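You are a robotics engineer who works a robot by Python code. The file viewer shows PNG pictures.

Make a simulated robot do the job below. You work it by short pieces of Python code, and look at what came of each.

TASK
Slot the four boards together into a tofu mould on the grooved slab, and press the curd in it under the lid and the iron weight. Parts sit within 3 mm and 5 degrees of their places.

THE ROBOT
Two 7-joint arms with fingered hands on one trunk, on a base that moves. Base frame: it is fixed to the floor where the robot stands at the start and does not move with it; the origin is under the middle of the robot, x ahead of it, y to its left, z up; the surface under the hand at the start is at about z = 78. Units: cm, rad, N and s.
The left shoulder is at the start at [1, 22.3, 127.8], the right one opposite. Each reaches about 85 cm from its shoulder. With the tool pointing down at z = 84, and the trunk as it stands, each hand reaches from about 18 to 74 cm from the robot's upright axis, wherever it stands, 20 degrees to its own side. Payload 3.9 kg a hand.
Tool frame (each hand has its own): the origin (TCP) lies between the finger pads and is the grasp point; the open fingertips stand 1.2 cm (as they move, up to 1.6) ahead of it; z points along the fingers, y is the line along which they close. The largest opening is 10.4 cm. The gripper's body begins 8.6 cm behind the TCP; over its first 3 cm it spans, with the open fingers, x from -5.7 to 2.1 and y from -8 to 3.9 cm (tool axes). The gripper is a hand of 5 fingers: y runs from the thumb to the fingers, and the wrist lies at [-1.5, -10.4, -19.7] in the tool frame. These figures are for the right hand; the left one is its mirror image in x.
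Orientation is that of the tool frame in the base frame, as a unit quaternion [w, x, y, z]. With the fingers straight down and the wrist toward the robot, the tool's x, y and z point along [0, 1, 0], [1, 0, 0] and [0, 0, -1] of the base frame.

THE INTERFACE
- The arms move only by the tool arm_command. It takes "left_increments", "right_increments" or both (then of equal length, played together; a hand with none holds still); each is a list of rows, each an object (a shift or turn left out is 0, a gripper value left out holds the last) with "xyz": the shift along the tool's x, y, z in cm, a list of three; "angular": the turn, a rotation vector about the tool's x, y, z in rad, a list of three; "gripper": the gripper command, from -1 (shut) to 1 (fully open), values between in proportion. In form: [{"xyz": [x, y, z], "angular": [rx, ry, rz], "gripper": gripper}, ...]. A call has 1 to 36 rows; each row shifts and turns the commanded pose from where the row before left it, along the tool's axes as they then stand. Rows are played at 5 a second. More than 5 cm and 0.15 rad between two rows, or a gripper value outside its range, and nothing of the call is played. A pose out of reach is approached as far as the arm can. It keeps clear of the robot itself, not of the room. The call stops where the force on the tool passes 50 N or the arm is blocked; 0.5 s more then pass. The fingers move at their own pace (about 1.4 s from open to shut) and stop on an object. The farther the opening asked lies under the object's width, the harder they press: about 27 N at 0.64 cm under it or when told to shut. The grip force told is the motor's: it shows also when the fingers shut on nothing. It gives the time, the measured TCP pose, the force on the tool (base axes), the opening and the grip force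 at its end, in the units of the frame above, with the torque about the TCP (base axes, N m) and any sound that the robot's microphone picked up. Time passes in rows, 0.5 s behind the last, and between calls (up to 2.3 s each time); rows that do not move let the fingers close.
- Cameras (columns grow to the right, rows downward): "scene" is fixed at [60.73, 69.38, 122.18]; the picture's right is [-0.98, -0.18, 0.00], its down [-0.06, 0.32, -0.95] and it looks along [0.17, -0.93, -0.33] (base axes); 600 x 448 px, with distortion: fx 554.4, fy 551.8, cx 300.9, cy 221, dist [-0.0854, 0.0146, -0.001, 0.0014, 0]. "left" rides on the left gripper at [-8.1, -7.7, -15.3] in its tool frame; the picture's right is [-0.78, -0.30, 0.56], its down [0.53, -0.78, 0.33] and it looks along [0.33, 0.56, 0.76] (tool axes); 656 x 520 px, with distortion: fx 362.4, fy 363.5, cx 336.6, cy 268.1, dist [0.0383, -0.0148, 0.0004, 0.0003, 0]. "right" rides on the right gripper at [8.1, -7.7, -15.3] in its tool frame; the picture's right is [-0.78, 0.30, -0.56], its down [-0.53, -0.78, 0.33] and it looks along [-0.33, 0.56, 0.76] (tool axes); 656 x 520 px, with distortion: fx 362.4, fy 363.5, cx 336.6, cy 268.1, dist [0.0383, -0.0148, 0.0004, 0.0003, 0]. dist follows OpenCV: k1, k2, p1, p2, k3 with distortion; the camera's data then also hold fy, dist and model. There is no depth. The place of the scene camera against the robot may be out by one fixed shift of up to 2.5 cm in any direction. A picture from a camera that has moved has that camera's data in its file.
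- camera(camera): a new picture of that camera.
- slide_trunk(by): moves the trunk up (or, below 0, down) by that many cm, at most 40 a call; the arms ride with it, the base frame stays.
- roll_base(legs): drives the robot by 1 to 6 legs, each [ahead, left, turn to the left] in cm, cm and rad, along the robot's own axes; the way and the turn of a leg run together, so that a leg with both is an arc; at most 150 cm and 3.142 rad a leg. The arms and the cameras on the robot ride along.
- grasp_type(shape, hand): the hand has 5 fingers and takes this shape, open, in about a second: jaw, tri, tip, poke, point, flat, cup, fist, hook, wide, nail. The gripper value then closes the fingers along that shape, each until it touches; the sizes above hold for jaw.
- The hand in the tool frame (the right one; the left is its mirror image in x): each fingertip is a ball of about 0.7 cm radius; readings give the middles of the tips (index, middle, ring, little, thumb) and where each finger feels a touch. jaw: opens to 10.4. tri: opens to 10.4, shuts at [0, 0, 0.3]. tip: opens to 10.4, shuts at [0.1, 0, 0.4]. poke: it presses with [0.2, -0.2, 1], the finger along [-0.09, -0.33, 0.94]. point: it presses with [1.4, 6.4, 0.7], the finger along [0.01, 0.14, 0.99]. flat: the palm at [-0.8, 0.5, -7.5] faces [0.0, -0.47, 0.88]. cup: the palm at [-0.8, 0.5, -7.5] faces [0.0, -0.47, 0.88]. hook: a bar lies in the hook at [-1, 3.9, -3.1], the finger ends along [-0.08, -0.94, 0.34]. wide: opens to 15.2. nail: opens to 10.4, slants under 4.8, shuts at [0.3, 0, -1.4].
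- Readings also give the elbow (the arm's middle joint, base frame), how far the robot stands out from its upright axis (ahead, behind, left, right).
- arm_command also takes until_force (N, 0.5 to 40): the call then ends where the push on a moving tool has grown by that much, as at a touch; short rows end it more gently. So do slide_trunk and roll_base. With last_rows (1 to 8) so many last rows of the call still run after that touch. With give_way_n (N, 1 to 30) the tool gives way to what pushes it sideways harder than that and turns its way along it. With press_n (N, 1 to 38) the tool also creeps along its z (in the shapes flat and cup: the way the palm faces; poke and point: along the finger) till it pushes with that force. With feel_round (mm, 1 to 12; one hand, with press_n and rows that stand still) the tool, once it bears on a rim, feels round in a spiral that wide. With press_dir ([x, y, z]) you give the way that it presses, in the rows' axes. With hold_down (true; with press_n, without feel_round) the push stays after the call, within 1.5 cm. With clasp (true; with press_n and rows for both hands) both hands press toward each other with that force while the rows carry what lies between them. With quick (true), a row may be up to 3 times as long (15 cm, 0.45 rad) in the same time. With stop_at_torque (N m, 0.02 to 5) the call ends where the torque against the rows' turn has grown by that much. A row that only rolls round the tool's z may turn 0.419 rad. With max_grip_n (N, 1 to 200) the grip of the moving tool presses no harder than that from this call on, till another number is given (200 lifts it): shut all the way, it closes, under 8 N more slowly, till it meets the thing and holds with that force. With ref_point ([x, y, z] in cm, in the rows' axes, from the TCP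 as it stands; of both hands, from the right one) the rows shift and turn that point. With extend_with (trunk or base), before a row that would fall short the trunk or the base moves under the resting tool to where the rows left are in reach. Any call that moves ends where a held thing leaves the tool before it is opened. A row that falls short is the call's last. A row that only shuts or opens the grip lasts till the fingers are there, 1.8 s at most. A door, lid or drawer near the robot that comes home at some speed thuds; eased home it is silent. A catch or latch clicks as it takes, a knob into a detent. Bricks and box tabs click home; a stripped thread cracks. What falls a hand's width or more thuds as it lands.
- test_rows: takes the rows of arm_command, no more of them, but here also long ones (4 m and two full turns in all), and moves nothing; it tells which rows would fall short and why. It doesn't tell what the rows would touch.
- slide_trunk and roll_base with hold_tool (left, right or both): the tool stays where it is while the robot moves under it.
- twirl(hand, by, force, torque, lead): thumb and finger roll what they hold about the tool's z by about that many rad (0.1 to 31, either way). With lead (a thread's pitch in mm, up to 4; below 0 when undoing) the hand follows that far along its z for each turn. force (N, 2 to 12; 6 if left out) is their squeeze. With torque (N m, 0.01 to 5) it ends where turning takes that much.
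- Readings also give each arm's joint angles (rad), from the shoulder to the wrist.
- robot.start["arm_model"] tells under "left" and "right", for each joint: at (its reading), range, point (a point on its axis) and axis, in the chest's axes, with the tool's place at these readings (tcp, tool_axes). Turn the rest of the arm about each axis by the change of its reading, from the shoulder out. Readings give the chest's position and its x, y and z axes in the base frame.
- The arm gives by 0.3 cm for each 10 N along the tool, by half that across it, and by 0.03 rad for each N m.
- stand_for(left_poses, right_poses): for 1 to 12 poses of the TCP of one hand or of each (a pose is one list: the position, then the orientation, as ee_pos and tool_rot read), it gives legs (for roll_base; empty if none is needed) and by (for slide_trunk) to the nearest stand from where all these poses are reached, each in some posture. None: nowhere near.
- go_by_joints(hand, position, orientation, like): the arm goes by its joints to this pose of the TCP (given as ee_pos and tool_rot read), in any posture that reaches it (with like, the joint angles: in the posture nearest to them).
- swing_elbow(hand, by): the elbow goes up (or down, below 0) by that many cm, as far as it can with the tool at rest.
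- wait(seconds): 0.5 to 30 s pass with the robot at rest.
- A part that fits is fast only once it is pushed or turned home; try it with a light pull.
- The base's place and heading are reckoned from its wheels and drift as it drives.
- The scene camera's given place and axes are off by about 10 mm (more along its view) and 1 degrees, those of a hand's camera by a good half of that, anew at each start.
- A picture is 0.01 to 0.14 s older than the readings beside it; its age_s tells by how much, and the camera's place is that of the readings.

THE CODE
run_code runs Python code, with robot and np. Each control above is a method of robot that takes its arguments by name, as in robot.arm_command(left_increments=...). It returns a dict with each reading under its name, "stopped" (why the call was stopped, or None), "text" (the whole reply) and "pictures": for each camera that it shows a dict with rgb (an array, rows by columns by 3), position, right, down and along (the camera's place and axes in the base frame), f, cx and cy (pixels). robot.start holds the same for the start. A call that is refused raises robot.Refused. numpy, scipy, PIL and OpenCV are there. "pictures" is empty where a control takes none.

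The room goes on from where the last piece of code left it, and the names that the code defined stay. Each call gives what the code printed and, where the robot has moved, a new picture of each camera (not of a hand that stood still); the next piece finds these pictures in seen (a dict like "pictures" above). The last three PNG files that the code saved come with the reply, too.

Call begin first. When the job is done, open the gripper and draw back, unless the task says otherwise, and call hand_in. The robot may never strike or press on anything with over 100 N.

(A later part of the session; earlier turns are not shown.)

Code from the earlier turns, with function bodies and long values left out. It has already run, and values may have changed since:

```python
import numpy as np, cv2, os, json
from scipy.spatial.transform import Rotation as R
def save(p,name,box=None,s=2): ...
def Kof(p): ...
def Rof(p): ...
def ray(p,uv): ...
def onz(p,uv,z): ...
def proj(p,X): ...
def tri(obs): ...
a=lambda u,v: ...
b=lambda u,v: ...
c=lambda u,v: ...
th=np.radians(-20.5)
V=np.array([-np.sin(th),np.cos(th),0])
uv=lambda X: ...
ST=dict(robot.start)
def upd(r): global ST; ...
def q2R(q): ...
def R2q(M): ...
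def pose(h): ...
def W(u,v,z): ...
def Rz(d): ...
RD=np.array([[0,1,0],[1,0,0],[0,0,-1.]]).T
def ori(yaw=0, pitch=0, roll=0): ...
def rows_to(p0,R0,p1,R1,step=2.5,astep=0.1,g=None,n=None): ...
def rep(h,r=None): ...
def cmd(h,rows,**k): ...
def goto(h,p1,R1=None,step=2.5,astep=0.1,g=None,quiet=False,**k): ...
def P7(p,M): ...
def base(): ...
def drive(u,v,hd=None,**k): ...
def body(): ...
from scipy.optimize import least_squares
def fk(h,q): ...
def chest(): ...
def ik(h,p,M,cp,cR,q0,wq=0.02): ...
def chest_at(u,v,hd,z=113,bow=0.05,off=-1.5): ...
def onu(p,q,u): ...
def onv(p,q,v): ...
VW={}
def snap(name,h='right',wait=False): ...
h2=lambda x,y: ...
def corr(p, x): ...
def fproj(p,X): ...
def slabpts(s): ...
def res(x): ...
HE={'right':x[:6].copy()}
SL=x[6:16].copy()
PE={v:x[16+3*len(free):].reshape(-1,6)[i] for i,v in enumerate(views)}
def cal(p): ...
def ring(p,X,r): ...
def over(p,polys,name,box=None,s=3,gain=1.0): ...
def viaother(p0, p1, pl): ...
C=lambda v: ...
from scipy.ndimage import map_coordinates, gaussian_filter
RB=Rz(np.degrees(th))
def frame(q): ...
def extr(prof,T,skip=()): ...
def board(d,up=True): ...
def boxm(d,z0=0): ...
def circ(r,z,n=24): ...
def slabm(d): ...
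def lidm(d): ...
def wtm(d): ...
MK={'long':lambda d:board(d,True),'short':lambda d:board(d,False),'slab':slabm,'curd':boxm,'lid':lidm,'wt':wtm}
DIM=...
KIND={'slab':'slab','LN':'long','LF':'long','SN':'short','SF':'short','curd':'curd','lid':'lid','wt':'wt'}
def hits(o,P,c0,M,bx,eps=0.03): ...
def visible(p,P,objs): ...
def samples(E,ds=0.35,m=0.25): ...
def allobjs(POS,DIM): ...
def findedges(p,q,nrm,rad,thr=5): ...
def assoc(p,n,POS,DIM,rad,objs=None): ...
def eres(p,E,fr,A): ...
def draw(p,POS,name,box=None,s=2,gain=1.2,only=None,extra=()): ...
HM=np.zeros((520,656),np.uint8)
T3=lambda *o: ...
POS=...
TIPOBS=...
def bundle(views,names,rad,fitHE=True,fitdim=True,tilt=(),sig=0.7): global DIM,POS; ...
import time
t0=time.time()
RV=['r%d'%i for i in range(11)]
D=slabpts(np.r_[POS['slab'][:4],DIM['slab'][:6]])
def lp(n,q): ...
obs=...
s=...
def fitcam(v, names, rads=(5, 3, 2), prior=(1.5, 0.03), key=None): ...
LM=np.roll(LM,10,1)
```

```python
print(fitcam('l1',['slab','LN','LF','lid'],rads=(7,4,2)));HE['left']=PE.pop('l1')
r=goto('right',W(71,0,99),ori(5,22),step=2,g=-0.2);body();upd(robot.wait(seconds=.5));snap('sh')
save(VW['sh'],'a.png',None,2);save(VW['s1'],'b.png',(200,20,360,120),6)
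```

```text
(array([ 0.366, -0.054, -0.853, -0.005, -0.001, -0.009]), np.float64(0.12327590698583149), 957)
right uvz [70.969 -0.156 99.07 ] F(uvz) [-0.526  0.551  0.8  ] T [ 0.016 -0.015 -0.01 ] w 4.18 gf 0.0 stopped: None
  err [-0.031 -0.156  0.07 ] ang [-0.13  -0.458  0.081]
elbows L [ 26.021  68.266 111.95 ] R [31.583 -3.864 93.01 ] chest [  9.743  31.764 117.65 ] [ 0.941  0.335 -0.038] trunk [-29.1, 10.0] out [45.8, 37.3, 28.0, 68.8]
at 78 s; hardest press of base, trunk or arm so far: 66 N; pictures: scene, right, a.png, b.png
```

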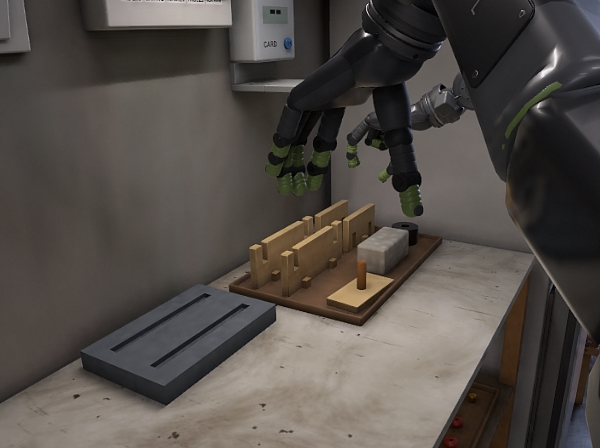

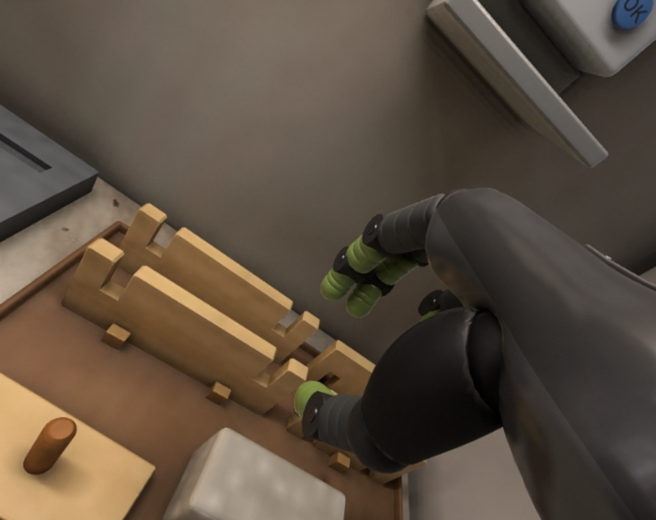

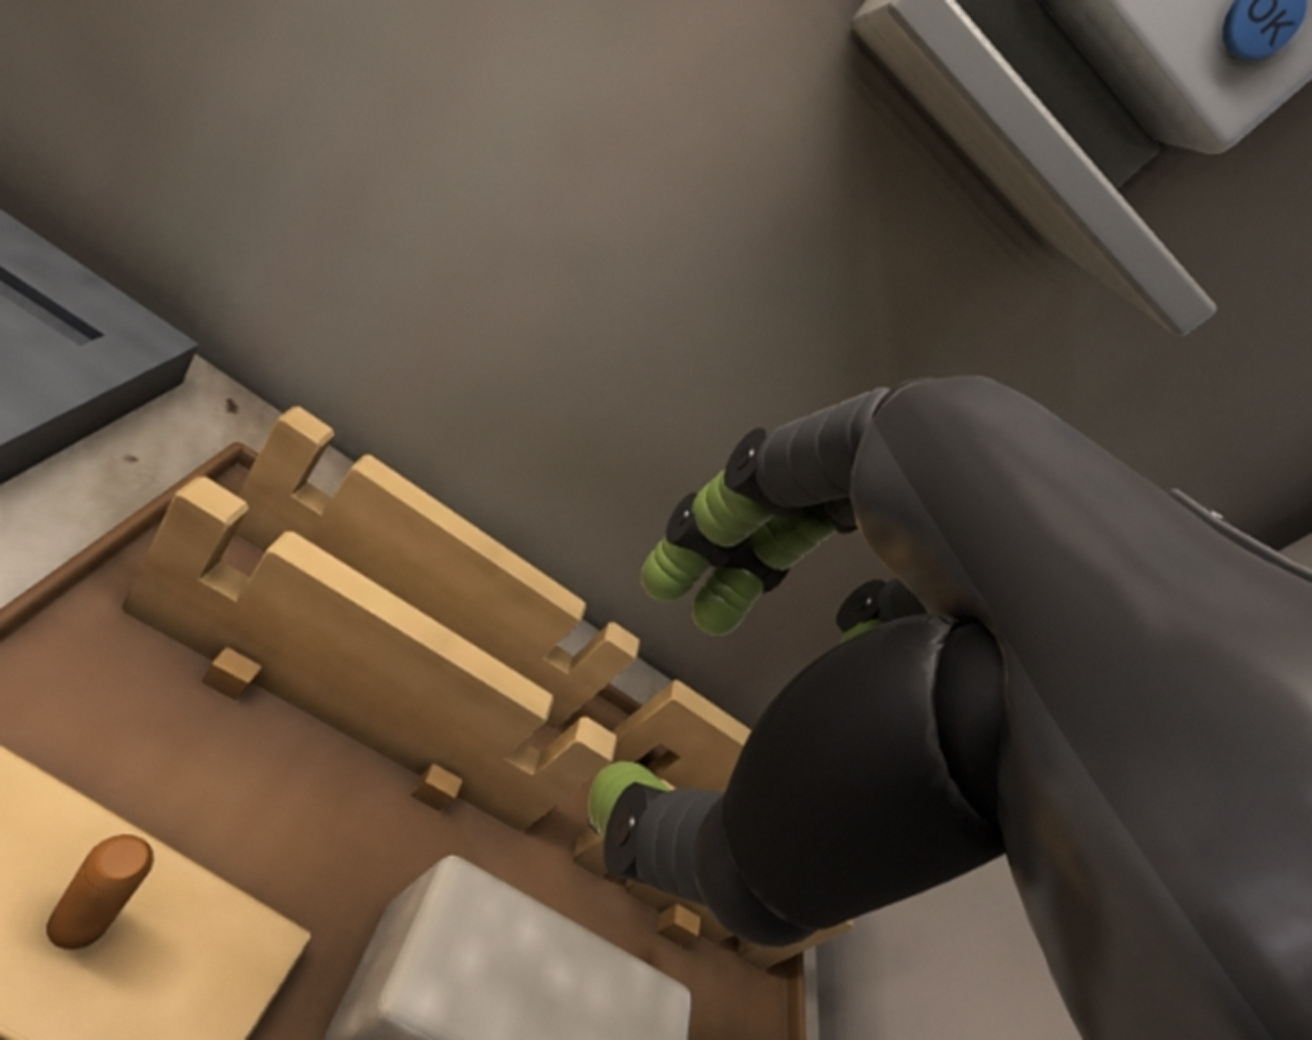

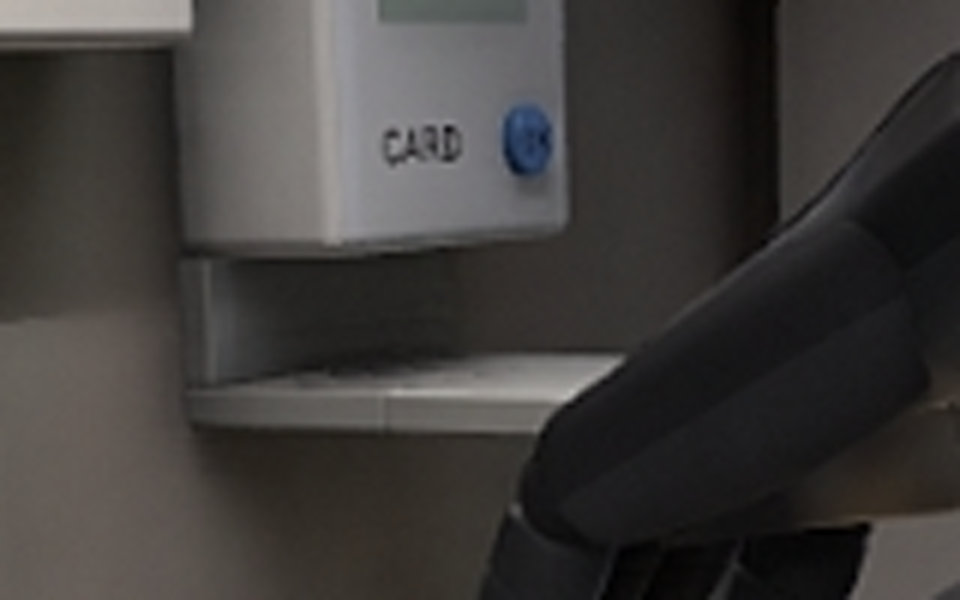

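```python
Sc=C('s1');Sh=C('sh')
for n,o in {'shelf front right bottom':[(Sc,(332,85)),(Sh,h2(1183,335))],'shelf front left bottom':[(Sc,(296,92)),(Sh,h2(888,0))],'shelf back left bottom':[(Sc,(231.5,90.5)),(Sh,h2(855,30))],'button':[(Sc,(288,43)),(Sh,h2(1266,15))],'reader front right':[(Sc,(294,57)),(Sh,h2(1222,152))]}.items():
    X,e=tri(o);print(n,uv(X),e)
X=onu(Sc,(87,31),96);print('box',uv(X),uv(onv(Sc,(107,29),X@V)))
```

```text
shelf front right bottom [ 82.218  -7.564 112.258] [0.02, 0.02]
shelf front left bottom [ 81.914   5.389 112.24 ] [0.05, 0.05]
shelf back left bottom [ 95.946   5.075 112.085] [0.04, 0.04]
button [ 89.66   -4.443 120.041] [0.05, 0.05]
reader front right [ 90.305  -7.336 117.358] [0.01, 0.01]
box [ 96.     34.825 122.882] [ 91.882  34.825 122.965]
at 78 s; hardest press of base, trunk or arm so far: 66 N; pictures: none, as the robot has not moved
```

```python
for q in [(410,120),(450,72),(490,42),(517,24),(520,13),(530,0)]:
    o,d=ray(Sc,q);X=o+d*(9.5-o[1])/d[1];print(q,'tool y,z',round(X[0]-52.24,1),round(108.28-X[2],1))
```

```text
(410, 120) tool y,z 7.2 -4.2
(450, 72) tool y,z 3.4 -9.1
(490, 42) tool y,z -0.4 -12.1
(517, 24) tool y,z -2.8 -13.7
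(520, 13) tool y,z -3.0 -14.8
(530, 0) tool y,z -3.8 -15.9
at 78 s; hardest press of base, trunk or arm so far: 66 N; pictures: none, as the robot has not moved
```

```python
def leant(r): return [l for l in r['text'].split('\n') if 'leant' in l or 'sound' in l or 'touch' in l]
def top(n,dz):
    c0,M=frame(POS[n]);return c0+M@np.array([0,0,DIM[KIND[n]][1]+dz])
y=POS['LF'][3]
r=goto('right',W(76,4.5,91),ori(y),step=2);body()
r=goto('right',top('LF',2.6),ori(y),step=1.2);body();print(leant(r))
r=goto('right',top('LF',-1.8),ori(y),step=0.6,until_force=5);body();print(leant(r))
print([uv(pose('right')[0]+pose('right')[1]@t) for t in np.array(ST['right_fingertips'])])
```

```text
right uvz [76.183  4.601 90.84 ] F(uvz) [-0.785 -1.041  0.6  ] T [-0.002 -0.022 -0.01 ] w 4.18 gf 0.1 stopped: None
  err [ 0.183  0.101 -0.16 ] ang [-0.066  0.093 -0.046]
elbows L [ 26.009  68.496 112.4  ] R [40.063 -4.644 96.96 ] chest [  9.831  31.615 117.64 ] [ 0.941  0.335 -0.038] trunk [-29.1, 10.0] out [45.9, 37.3, 28.0, 70.1]
right uvz [86.169  4.363 89.17 ] F(uvz) [ 0.177  1.24  -0.1  ] T [ 0.013 -0.006  0.03 ] w 4.18 gf 0.0 stopped: None
  err [-0.133 -0.121  0.138] ang [-0.093 -0.066 -0.046]
elbows L [ 26.131  68.2   112.07 ] R [ 47.04  -2.43 100.61] chest [  9.832  31.583 117.56 ] [ 0.941  0.335 -0.039] trunk [-29.1, 10.0] out [45.9, 37.3, 27.9, 76.7]
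[]
right uvz [86.082  4.48  84.52 ] F(uvz) [ 0.386 -0.176  0.2  ] T [ 0.011 -0.028 -0.02 ] w 4.18 gf 0.0 stopped: None
  err [-0.189 -0.006 -0.113] ang [-0.066  0.094  0.274]
elbows L [ 26.131  68.2   112.07 ] R [45.843 -1.714 99.01 ] chest [  9.823  31.58  117.56 ] [ 0.941  0.335 -0.039] trunk [-29.1, 10.0] out [45.9, 37.3, 27.9, 76.6]
[]
[array([88.92 ,  5.391, 84.105]), array([88.985,  3.612, 84.088]), array([85.494,  1.864, 90.045]), array([85.39 ,  0.862, 90.737]), array([83.405,  4.343, 84.343])]
at 84 s; hardest press of base, trunk or arm so far: 66 N; pictures: scene, right
```

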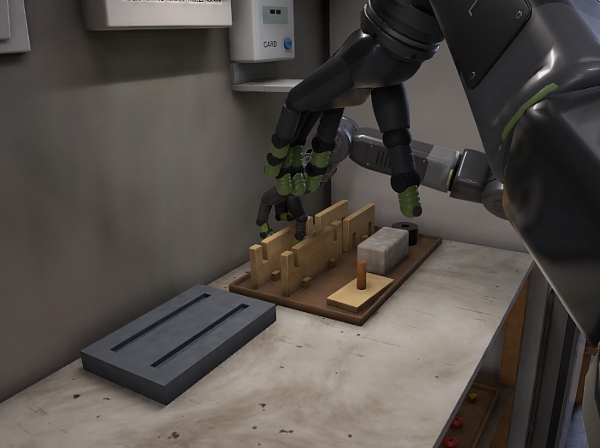

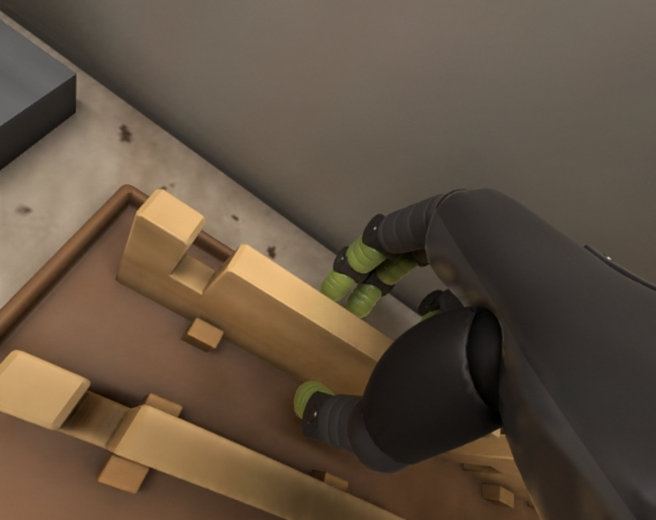

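```python
def rel(h,du=0,dv=0,dz=0,rot=(0,0,0),n=1,about=None,g=None,quiet=False,**k):
    # relative move in bench axes; rot in degrees about u,v,z
    p0,R0=pose(h);dR=R.from_rotvec(RB@np.radians(rot)).as_matrix();c0=p0 if about is None else about
    p1=c0+dR@(p0-c0)+W(du,dv,dz);r=cmd(h,rows_to(p0,R0,p1,dR@R0,g=g,n=n),**k)
    if not quiet:rep(h);l=leant(r);l and print(l)
    return r
def mkmask(p,h='right'):
    # hand mask from the fingertips and a static outline
    H_,W_=p['rgb'].shape[:2];m=np.zeros((H_,W_),np.uint8);pc=cal(p)
    for hh in('right','left'):
        tp,tR=pose(hh);sg=1 if hh=='right' else -1;tips=np.array(ST[hh+'_fingertips'])
        if p['cam']==hh:
            poly=np.array([(425,205),(440,188),(475,183),(510,190),(590,240),(656,280),(656,520),(530,520),(497,432),(400,475),(365,470),(353,396),(360,360),(395,325),(415,290)],np.int32)
            if hh=='left':poly[:,0]=666-poly[:,0];poly[5:7,0]=0
            cv2.fillPoly(m,[poly],1)
        for i,t in enumerate(tips):
            if i<4: ch=[t,np.array([t[0],max(t[1]+2.2,3.8),-4.3]),np.array([t[0]*.8,2.3,-8.8]),np.array([-1*sg,-5,-13.5])];rs=[.85,1.1,1.3,3]
            else: ch=[t,np.array([0,t[1]*.7-1.4,-2.5]),np.array([0,-4,-7]),np.array([-1*sg,-6,-13.5])];rs=[1,1.2,1.8,3]
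            for k in range(3 if p['cam']!=hh else 2):
                for s in np.linspace(0,1,7):
                    X=tp+tR@(ch[k]*(1-s)+ch[k+1]*s);d=(X-pc['position'])@pc['along']
                    if d<3:continue
                    q=fproj(pc,ring(pc,X,rs[k]*(1-s)+rs[k+1]*s))
                    if np.abs(q).max()<2000: cv2.fillPoly(m,[np.round(q).astype(np.int32)],1)
    p['mask']=cv2.dilate(m,np.ones((5,5),np.uint8))
NV=[0]
def look(cams=('right','scene','left'),w=True):
    if w:upd(robot.wait(seconds=.5))
    NV[0]+=1;vs=[]
    for c_ in cams:
        v='%s_%d'%(c_,NV[0]);p=snap(v,c_);mkmask(p);p['sm']=np.stack([gaussian_filter(p['rgb'][...,c].astype(float),.7) for c in range(3)],-1);vs.append(v)
    return vs
def fit(vs,names,static,rads=(6,4,2.5,2),prior=(1,1,1,5,5,5)):
    # joint fit: poses of the named parts, and each view's small pose error on the static parts
    q0={n:POS[n].copy() for n in names}
    for rad in rads:
        objs=allobjs(POS,DIM);AS={}
        for v in vs:
            for n in list(names)+list(static):
                A=assoc(C(v),n,POS,DIM,rad if n in names else min(rad,4),objs)
                if A:AS[v,n]=A
        Es={n:MK[KIND[n]](DIM[KIND[n]])[0] for n in POS};pc={v:cal(VW[v]) for v in vs};frs={n:frame(POS[n]) for n in static}
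        x0=np.concatenate([POS[n] for n in names]+[PE.get(v,np.zeros(6)) for v in vs]);o=6*len(names)
        def f(x):
            fr=dict(frs);fr.update({n:frame(x[6*i:6*i+6]) for i,n in enumerate(names)});pv={v:corr(pc[v],x[o+6*i:o+6*i+6]) for i,v in enumerate(vs)};out=[]
            for (v,n),A in AS.items():
                r_=eres(pv[v],Es[n],fr[n],A)/(.25*rad);out.append(np.sign(r_)*np.sqrt(np.log1p(r_*r_))*.7)
            for i,v in enumerate(vs):
                e=x[o+6*i:o+6*i+6];k=4 if VW[v]['cam']=='scene' else 1;out+=[k*e[:3]/.12,k*e[3:]/.005]
            for i,n in enumerate(names):out.append((x[6*i:6*i+6]-q0[n])/prior)
            return np.concatenate(out)
        s=least_squares(f,x0,x_scale='jac',max_nfev=10);x=s.x
        for i,n in enumerate(names):POS[n]=x[6*i:6*i+6].copy()
        for i,v in enumerate(vs):PE[v]=x[o+6*i:o+6*i+6].copy()
    sd=np.sqrt(np.diag(np.linalg.inv(s.jac.T@s.jac)))
    for i,n in enumerate(names):
        print(n,POS[n],'sd',sd[6*i:6*i+6],{VW[v]['cam']:(len(AS[v,n][0]),round(float(np.median(np.abs(eres(C(v),Es[n],frame(POS[n]),AS[v,n])))),2)) for v in vs if (v,n) in AS})
def toq(c0,M):
    Ml=RB.T@M;z=Ml[:,2];ax=np.cross([0,0,1.],z);sn=np.linalg.norm(ax);rv=ax/max(sn,1e-12)*np.arcsin(min(sn,1))
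    Y=R.from_rotvec(-rv).as_matrix()@Ml;yaw=np.degrees(np.arctan2(Y[1,0],Y[0,0]));t=np.degrees(Rz(-yaw)@rv)
    return np.r_[uv(c0),yaw,t[0],t[1]]
HELD={}
def attach(n):
    tp,tR=pose('right');c0,M=frame(POS[n]);HELD[n]=(tR.T@(c0-tp),tR.T@M);print(' in tool',HELD[n][0],np.degrees(R.from_matrix(RD@HELD[n][1]).as_rotvec()))
def carry(n):
    tp,tR=pose('right');POS[n]=toq(tp+tR@HELD[n][0],tR@HELD[n][1])
def toolfor(n,q):
    c0,M=frame(q);tR=M@HELD[n][1].T;return c0-tR@HELD[n][0],tR
others=lambda *n:[k for k in POS if k not in n]
vs=look();fit(vs,['LF'],others('LF'),rads=(4,2));attach('LF')
r=cmd('right',[{'gripper':-1}]*2,max_grip_n=18);rep('right');print(ST['right_fingertips'],leant(r))
vs=look();fit(vs,['LF'],others('LF'));attach('LF');rep('right');print(PE[vs[0]],ST['right_mean force'])
draw(C(vs[0]),POS,'a.png')
```

```text
LF [86.227  4.477 78.836  1.097 -0.158  0.813] sd [0.019 0.015 0.029 0.103 0.162 0.129] {'right': (116, 0.21), 'scene': (110, 0.27), 'left': (93, 0.38)}
 in tool [-0.153  0.068  5.624] [-0.062  0.747 -0.345]
right uvz [86.181  4.645 84.46 ] F(uvz) [0.784 0.186 0.3  ] T [-0.005 -0.044  0.06 ] w 0.99 gf 17.7 stopped: None
[[0.94, 0.91, 0.36], [-0.85, 0.85, 0.42], [-2.51, -0.65, -5.83], [-3.62, -0.85, -6.49], [0.03, -1.52, 0.33]] ['right_touch: [[0.94, 0.51, 0.38], [-0.84, 0.38, 0.39], -, -, [0.0, -0.95, 0.16]]']
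LF [86.271  4.428 78.848  0.708 -0.005 -2.245] sd [0.021 0.016 0.033 0.121 0.177 0.13 ] {'right': (105, 0.26), 'scene': (96, 0.42), 'left': (87, 0.3)}
 in tool [-0.255  0.075  5.602] [-0.024 -2.245 -0.987]
right uvz [86.189  4.68  84.45 ] F(uvz) [ 0.27   0.421 -0.1  ] T [-0.02  -0.061  0.05 ] w 0.9 gf 18.0 stopped: None
[-0.026 -0.053 -0.052 -0.007 -0.001 -0.003] [0.99, 0.15, 0.05]
at 88 s; hardest press of base, trunk or arm so far: 66 N; pictures: scene, right, a.png
```

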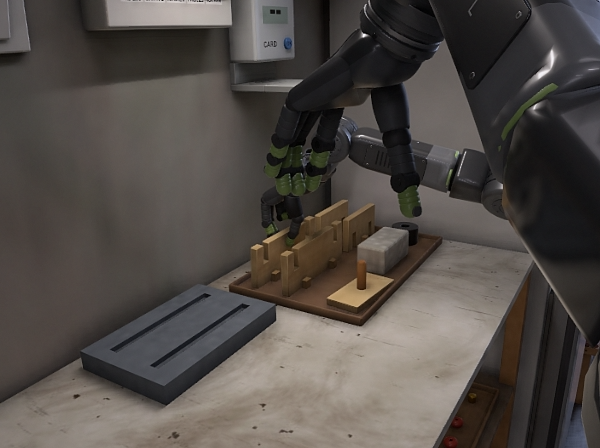

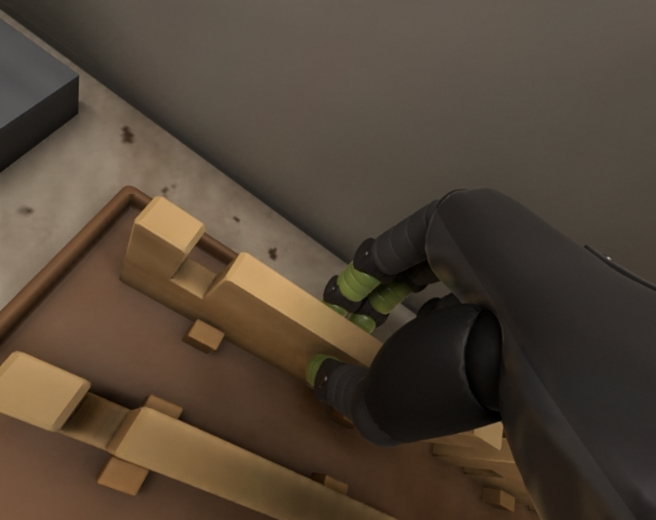

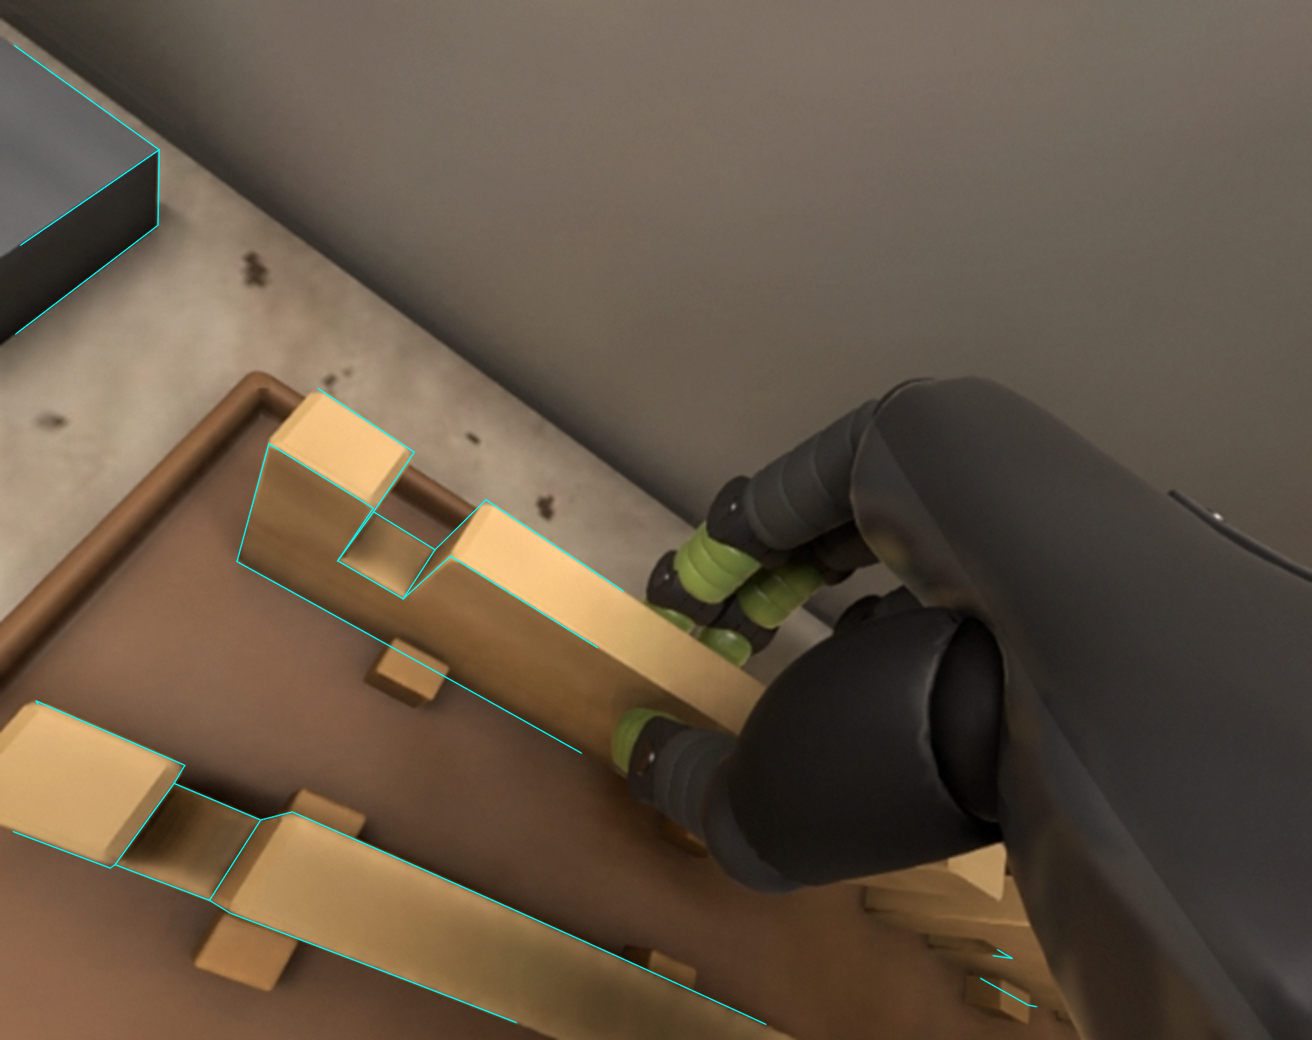

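```python
r=rel('right',du=0.15,dz=1.5,n=4);r=rel('right',dz=3,n=5)
carry('LF');vs=look();fit(vs,['LF'],others('LF'));attach('LF');print(ST['right_mean force'],ST['right_fingertips'])
draw(C(vs[0]),POS,'a.png')
```

```text
right uvz [86.288  4.557 86.12 ] F(uvz) [ 0.035 -0.094 -0.6  ] T [ 0.001 -0.032 -0.01 ] w 0.85 gf 18.0 stopped: None
['right_touch: [[0.81, 0.53, 0.33], [-0.63, 0.36, 0.32], -, -, [0.12, -1.1, 0.25]]']
right uvz [86.346  4.632 89.08 ] F(uvz) [ 0.023 -0.632 -0.9  ] T [0.032 0.001 0.02 ] w 0.84 gf 18.2 stopped: None
['right_touch: [[0.94, 0.47, 0.36], [-1.04, 0.4, 0.38], -, -, [0.02, -1.05, 0.24]]']
LF [86.287  4.626 83.204 -0.337  1.15  -1.136] sd [0.014 0.015 0.026 0.09  0.148 0.117] {'right': (120, 0.17), 'scene': (166, 0.4), 'left': (96, 0.24)}
 in tool [-0.011 -0.049  5.866] [ 1.066 -1.249 -1.87 ]
[-0.17, -0.47, -0.61] [[0.9, 0.93, 0.43], [-0.72, 0.83, 0.43], [-2.51, -0.49, -6.54], [-3.63, -0.64, -7.04], [0.12, -1.49, 0.25]]
at 91 s; hardest press of base, trunk or arm so far: 66 N; pictures: scene, right, a.png
```

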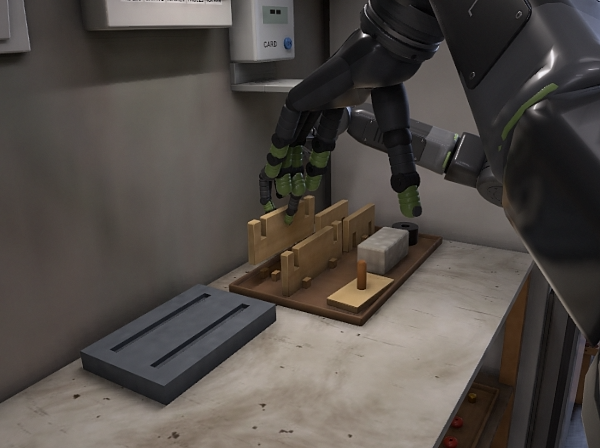

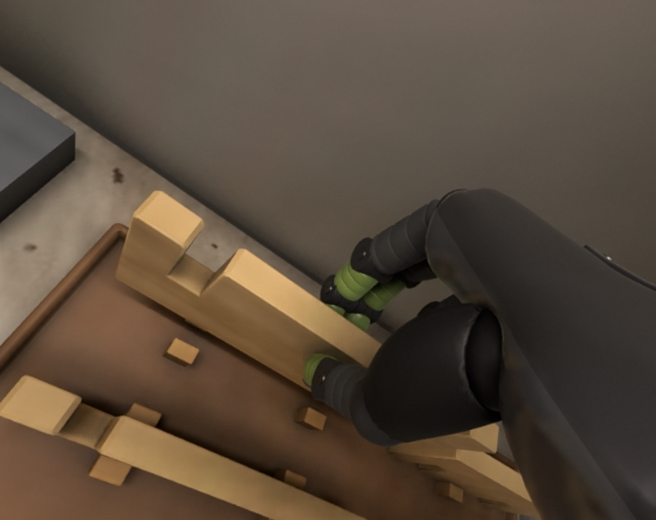

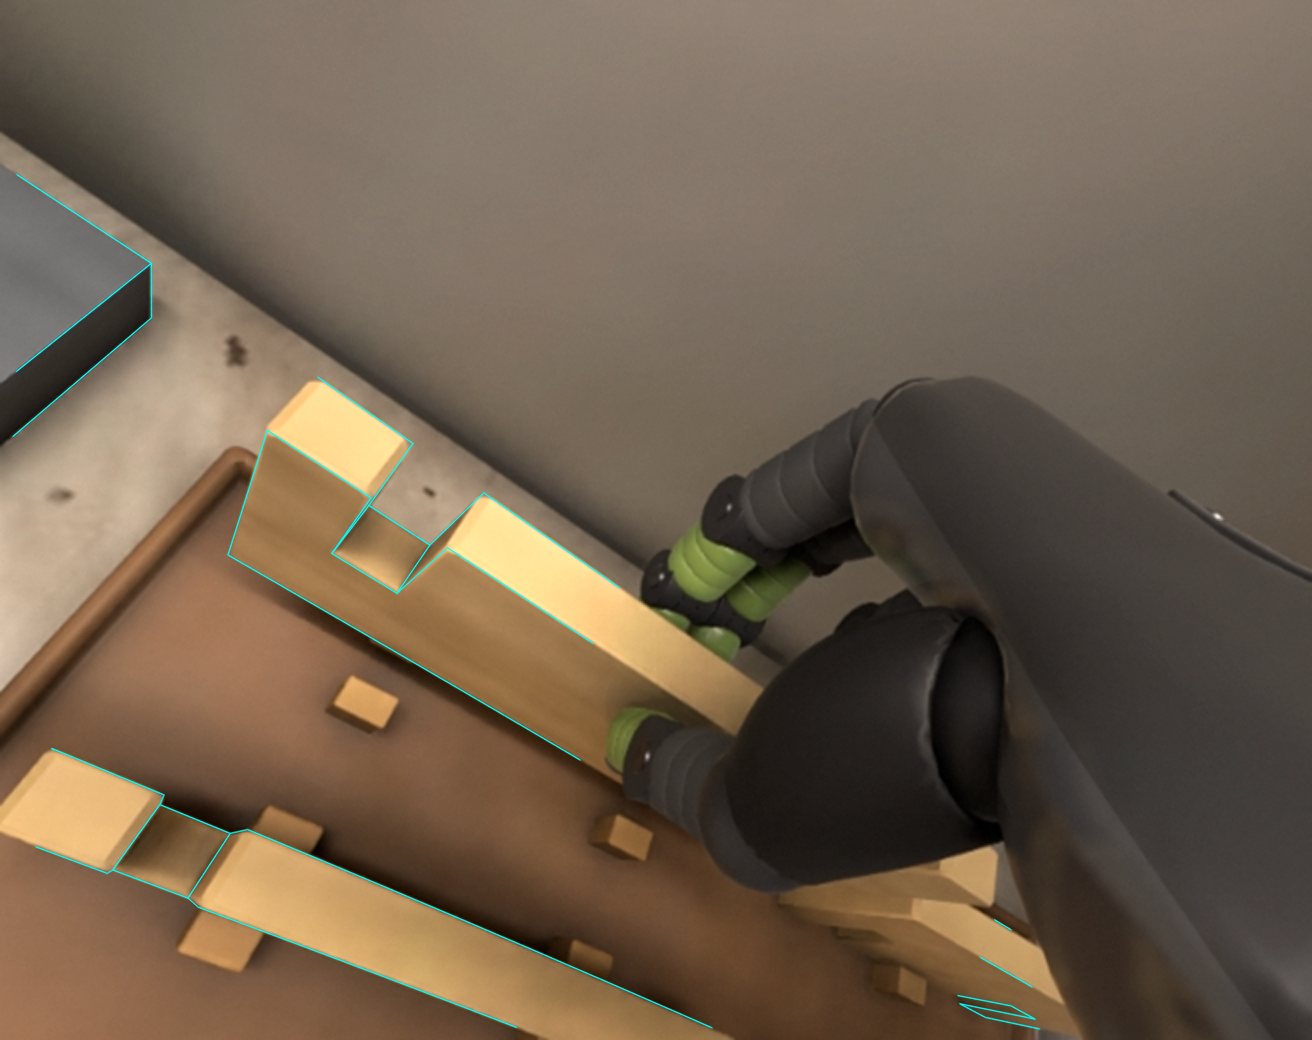

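```python
def slabq(a_,b_,z,yaw=0):
    c0,M=frame(POS['slab']);return np.r_[uv(c0+M@np.array([a_,b_,z])),POS['slab'][3]+yaw,0,0]
def inslab(n,yaw=0):
    c0,M=frame(POS['slab']);d=M.T@(W(*POS[n][:3])-c0);return np.r_[d,POS[n][3]-POS['slab'][3]-yaw,POS[n][4:]]
GS=DIM['slab'][3]/2
tp,tR=toolfor('LF',slabq(GS,0,2.0));r=goto('right',tp,tR,step=1.2);body();print(leant(r))
carry('LF');vs=look();fit(vs,['LF'],others('LF'));attach('LF');print('in slab',inslab('LF'),GS)
draw(C(vs[0]),POS,'a.png');draw(C(vs[1]),POS,'b.png',(60,180,330,420),4)
```

```text
right uvz [88.603 33.917 89.19 ] F(uvz) [ 0.07  -0.187 -1.4  ] T [ 0.013 -0.006 -0.01 ] w 0.7 gf 17.9 stopped: None
  err [ 0.086 -0.088  0.185] ang [ 0.079 -0.211 -0.005]
elbows L [ 26.11   68.256 111.89 ] R [54.661 16.049 99.82 ] chest [  9.805  31.883 117.56 ] [ 0.941  0.335 -0.04 ] trunk [-29.1, 10.0] out [64.4, 37.2, 28.0, 55.7]
['right_touch: [[0.88, 0.25, 0.39], [-0.58, 0.39, 0.33], -, -, [0.0, -1.13, 0.3]]']
LF [88.059 33.892 83.308  3.845  1.548  0.869] sd [0.012 0.013 0.016 0.077 0.095 0.13 ] {'right': (116, 0.17), 'scene': (205, 0.15), 'left': (227, 0.28)}
 in tool [ 0.087 -0.429  5.891] [ 2.439 -0.215  0.933]
in slab [3.6   0.02  2.165 2.777 1.548 0.869] 3.8852287566665358
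at 97 s; hardest press of base, trunk or arm so far: 66 N; pictures: scene, right, a.png, b.png
```

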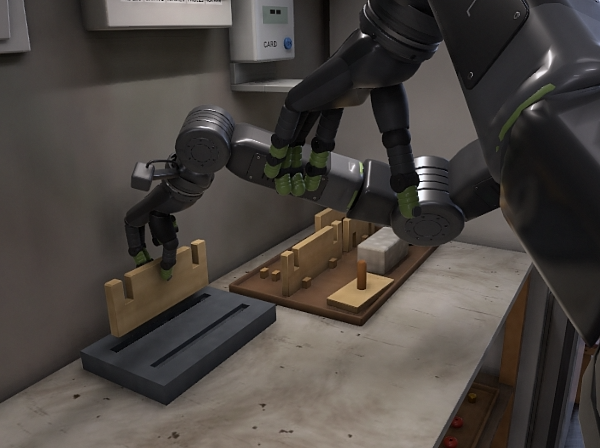

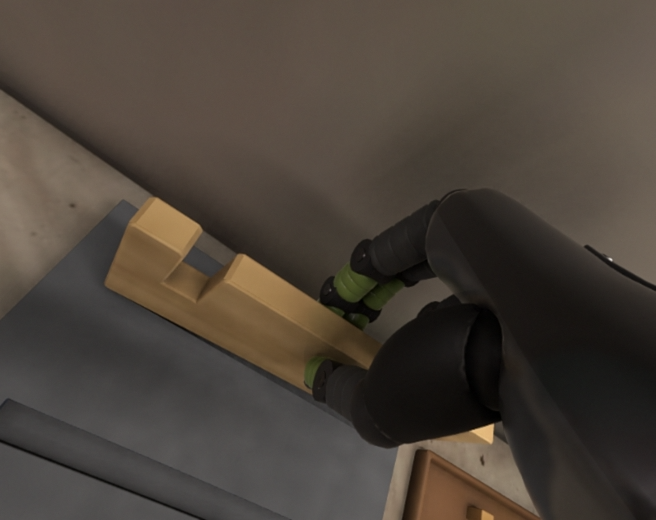

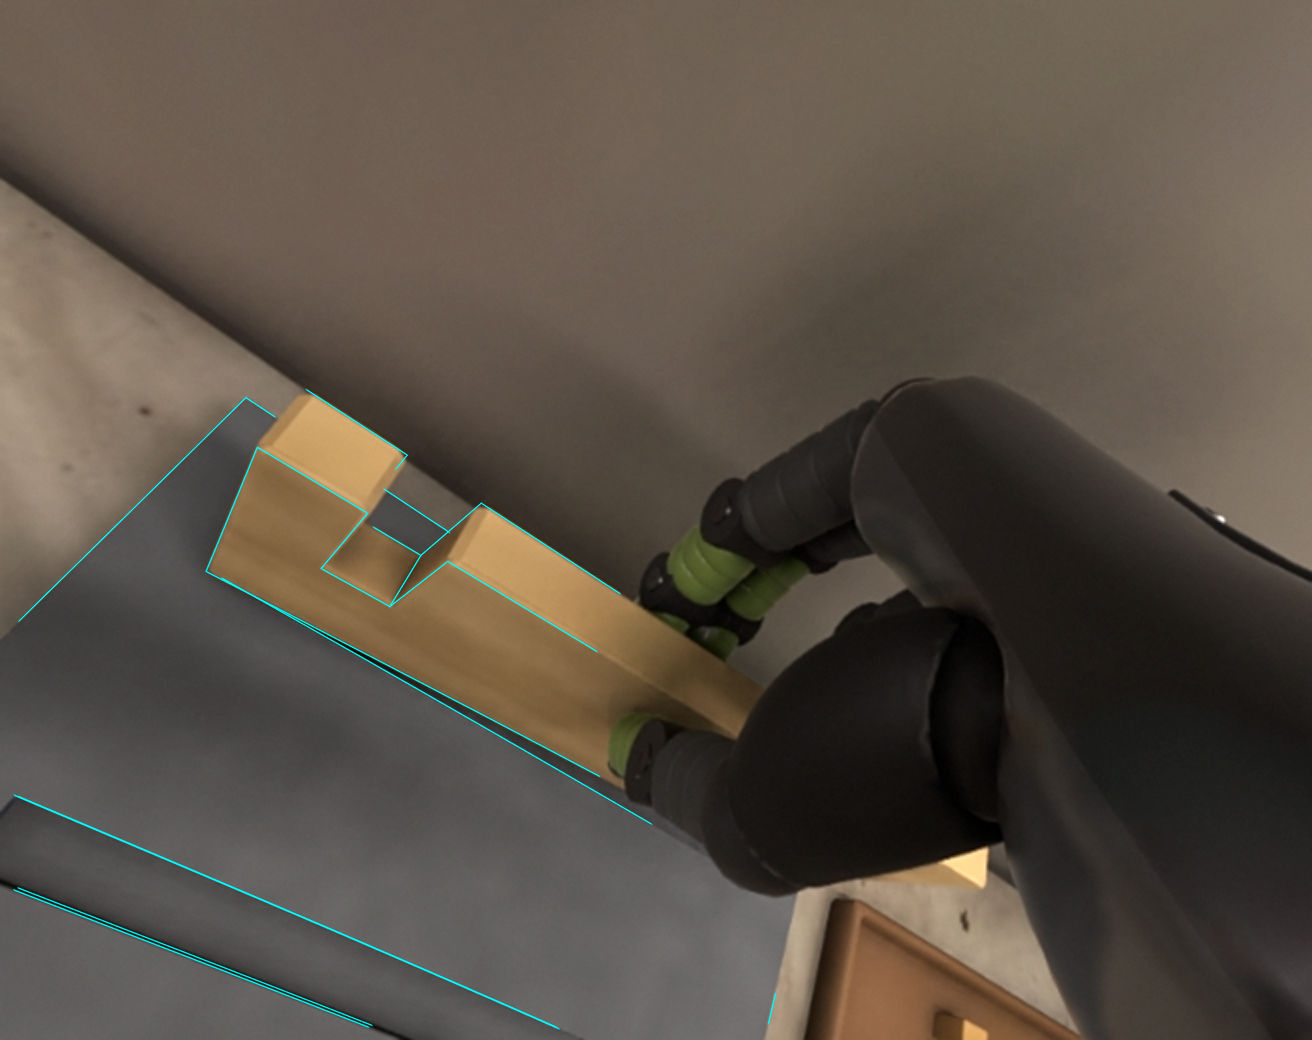

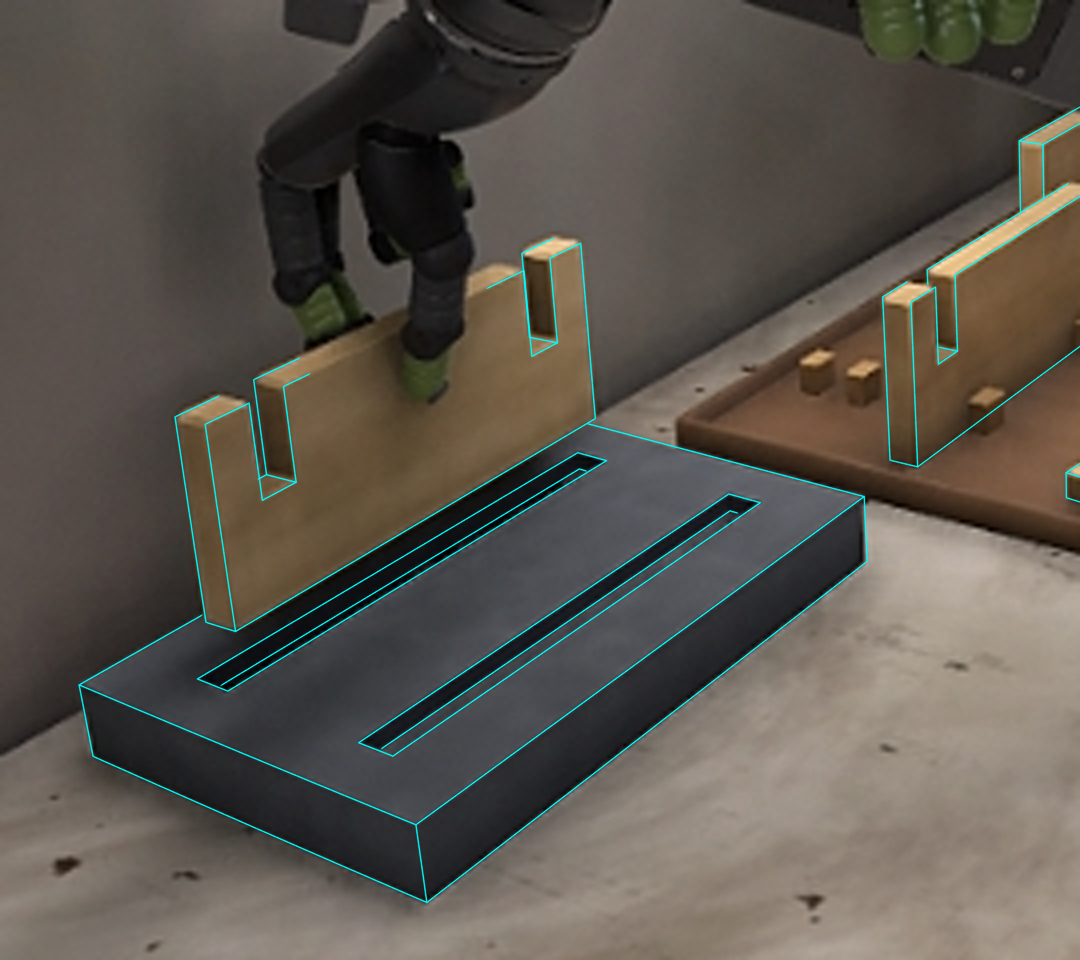

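```python
def servo(n,q,yaw=0,nrows=3,**k):
    tp,tR=toolfor(n,q);p0,R0=pose('right');rows=rows_to(p0,R0,tp,tR,step=.6,astep=.03)
    r=cmd('right',rows,**k);rep('right');carry(n);vs=look();fit(vs,[n],others(n));attach(n);print(' in slab',inslab(n,yaw),'F',uv(np.array(ST['right_mean force'])),'tips',ST['right_fingertips'][:2],ST['right_fingertips'][4]);return vs
vs=servo('LF',slabq(GS,0,.8))
vs=servo('LF',slabq(GS,0,.4))
```

```text
right uvz [88.794 33.893 87.68 ] F(uvz) [-0.387 -0.678 -1.5  ] T [0.002 0.022 0.   ] w 0.71 gf 18.4 stopped: None
LF [88.297 33.805 81.876 -2.093 -0.215  0.665] sd [0.012 0.012 0.017 0.082 0.096 0.14 ] {'right': (121, 0.18), 'scene': (212, 0.13), 'left': (207, 0.23)}
 in tool [ 0.183 -0.469  5.804] [ 2.56   0.477 -2.055]
 in slab [ 3.836 -0.072  0.733 -3.161 -0.215  0.665] F [ 0.13   0.166 -0.87 ] tips [[0.94, 0.88, 0.39], [-0.86, 0.84, 0.41]] [0.15, -1.52, 0.18]
right uvz [88.701 34.082 87.32 ] F(uvz) [ 0.292 -0.211 -1.3  ] T [-0.013  0.006  0.02 ] w 0.79 gf 17.9 stopped: None
LF [88.307 33.955 81.598  0.384  0.246  0.561] sd [0.011 0.011 0.016 0.079 0.097 0.137] {'right': (121, 0.15), 'scene': (200, 0.15), 'left': (208, 0.19)}
 in tool [ 0.136 -0.431  5.729] [ 2.588  0.886 -2.606]
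 in slab [ 3.849  0.077  0.455 -0.684  0.246  0.561] F [ 0.048 -0.356 -1.12 ] tips [[0.96, 0.87, 0.46], [-0.86, 0.84, 0.41]] [0.15, -1.52, 0.18]
at 100 s; hardest press of base, trunk or arm so far: 66 N; pictures: scene, right
```

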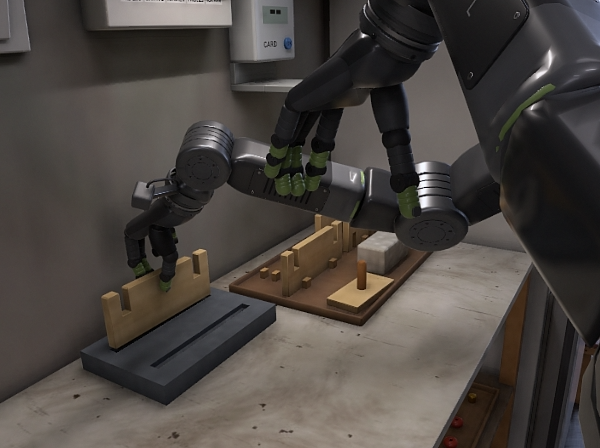

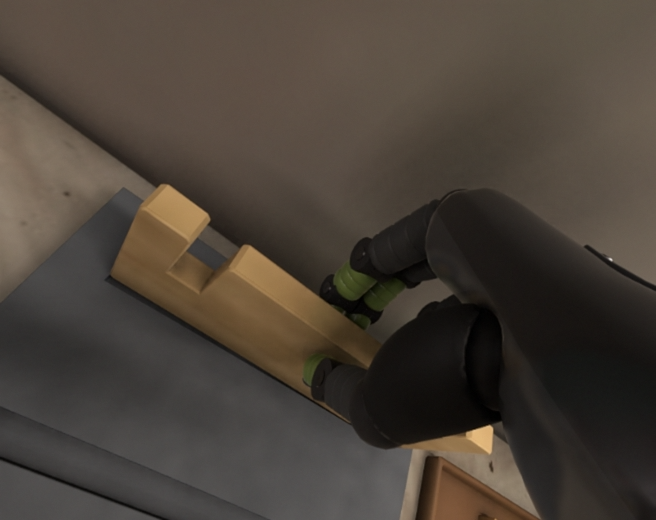

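```python
vs=servo('LF',slabq(GS,0,.25))
e=inslab('LF')
if abs(e[3])>.5 or abs(e[0]-GS)>.07: vs=servo('LF',slabq(GS,0,.25))
r=rel('right',dz=-1.2,n=8,until_force=3)
carry('LF');vs=look();fit(vs,['LF'],others('LF'));attach('LF');print('in slab',inslab('LF'),uv(np.array(ST['right_mean force'])))
draw(C(vs[1]),POS,'b.png',(60,220,330,420),4)
```

```text
right uvz [88.81  33.877 87.09 ] F(uvz) [-0.843 -0.315 -1.4  ] T [ 0.025  0.02  -0.04 ] w 0.79 gf 18.7 stopped: None
LF [88.322 33.895 81.418  1.109 -0.055 -0.229] sd [0.011 0.012 0.017 0.079 0.104 0.14 ] {'right': (126, 0.16), 'scene': (194, 0.15), 'left': (206, 0.3)}
 in tool [ 0.324 -0.604  5.664] [ 2.64   0.809 -2.722]
 in slab [ 3.863  0.018  0.275  0.041 -0.055 -0.229] F [ 0.263 -0.446 -0.98 ] tips [[0.96, 0.87, 0.46], [-0.86, 0.84, 0.41]] [0.15, -1.52, 0.18]
right uvz [88.759 33.986 87.01 ] F(uvz) [-0.141 -0.48  -0.7  ] T [ 0.039 -0.018  0.01 ] w 0.79 gf 18.0 stopped: stopped in row 4 (right hand): the force on the tool changed by as much as was asked; the commanded pose now lies on the row's line, as far along as the tool got
['right_touch: [[1.1, 0.48, 0.44], [-1.04, 0.29, 0.24], -, -, [0.07, -0.95, 0.29]]']
LF [88.4   33.884 81.222 -3.447  0.286  0.177] sd [0.012 0.012 0.018 0.085 0.106 0.148] {'right': (124, 0.15), 'scene': (209, 0.24), 'left': (204, 0.25)}
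 in tool [ 0.156 -0.461  5.78 ] [ 2.955  1.302 -7.272]
in slab [ 3.94   0.005  0.079 -4.515  0.286  0.177] [-0.155 -0.015 -0.51 ]
at 103 s; hardest press of base, trunk or arm so far: 66 N; pictures: scene, b.png
```

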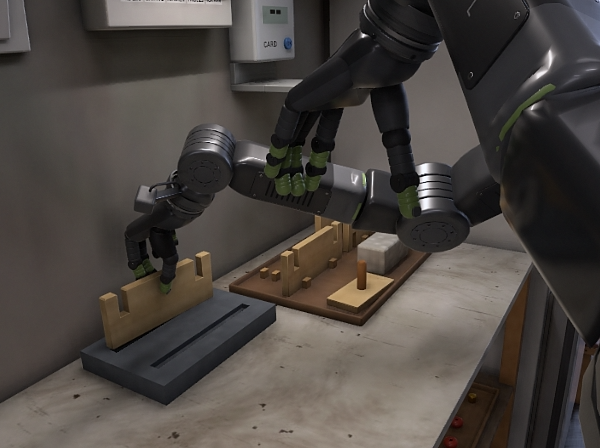

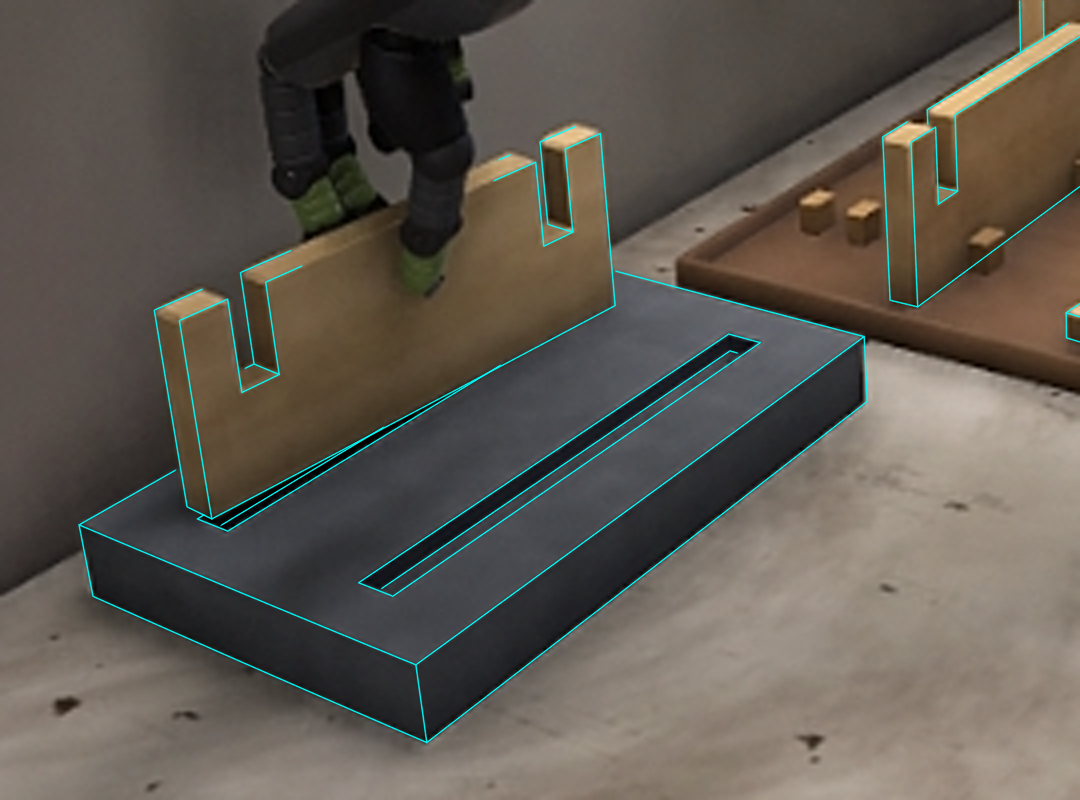

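```python
def meas(n,yaw=0,**k):
    carry(n);vs=look();fit(vs,[n],others(n),**k);attach(n);print(' in slab',inslab(n,yaw),'F',uv(np.array(ST['right_mean force'])),'w',ST['right_grip_width']);return vs
r=rel('right',du=-.05,rot=(0,0,4.5),n=15,about=frame(POS['LF'])[0],press_n=2);print(r['text'].split('\n')[-1])
vs=meas('LF')
draw(C(vs[1]),POS,'b.png',(60,220,330,420),4)
```

```text
right uvz [88.701 34.082 86.94 ] F(uvz) [-0.376 -0.994  0.1  ] T [-0.013  0.006 -0.04 ] w 0.81 gf 17.5 stopped: None
['right_touch: [[0.88, 0.47, 0.36], [-1.01, 0.31, 0.26], -, -, [-0.03, -0.99, 0.31]]']
stops so far: 2
LF [88.218 33.819 81.271  2.921  0.32   1.078] sd [0.012 0.012 0.02  0.079 0.11  0.148] {'right': (122, 0.21), 'scene': (202, 0.33), 'left': (218, 0.26)}
 in tool [ 0.053 -0.583  5.667] [ 3.041  1.804 -5.054]
 in slab [ 3.757 -0.056  0.128  1.852  0.32   1.078] F [-0.094  0.136 -0.05 ] w 0.82
at 107 s; hardest press of base, trunk or arm so far: 66 N; pictures: scene, right, b.png
```

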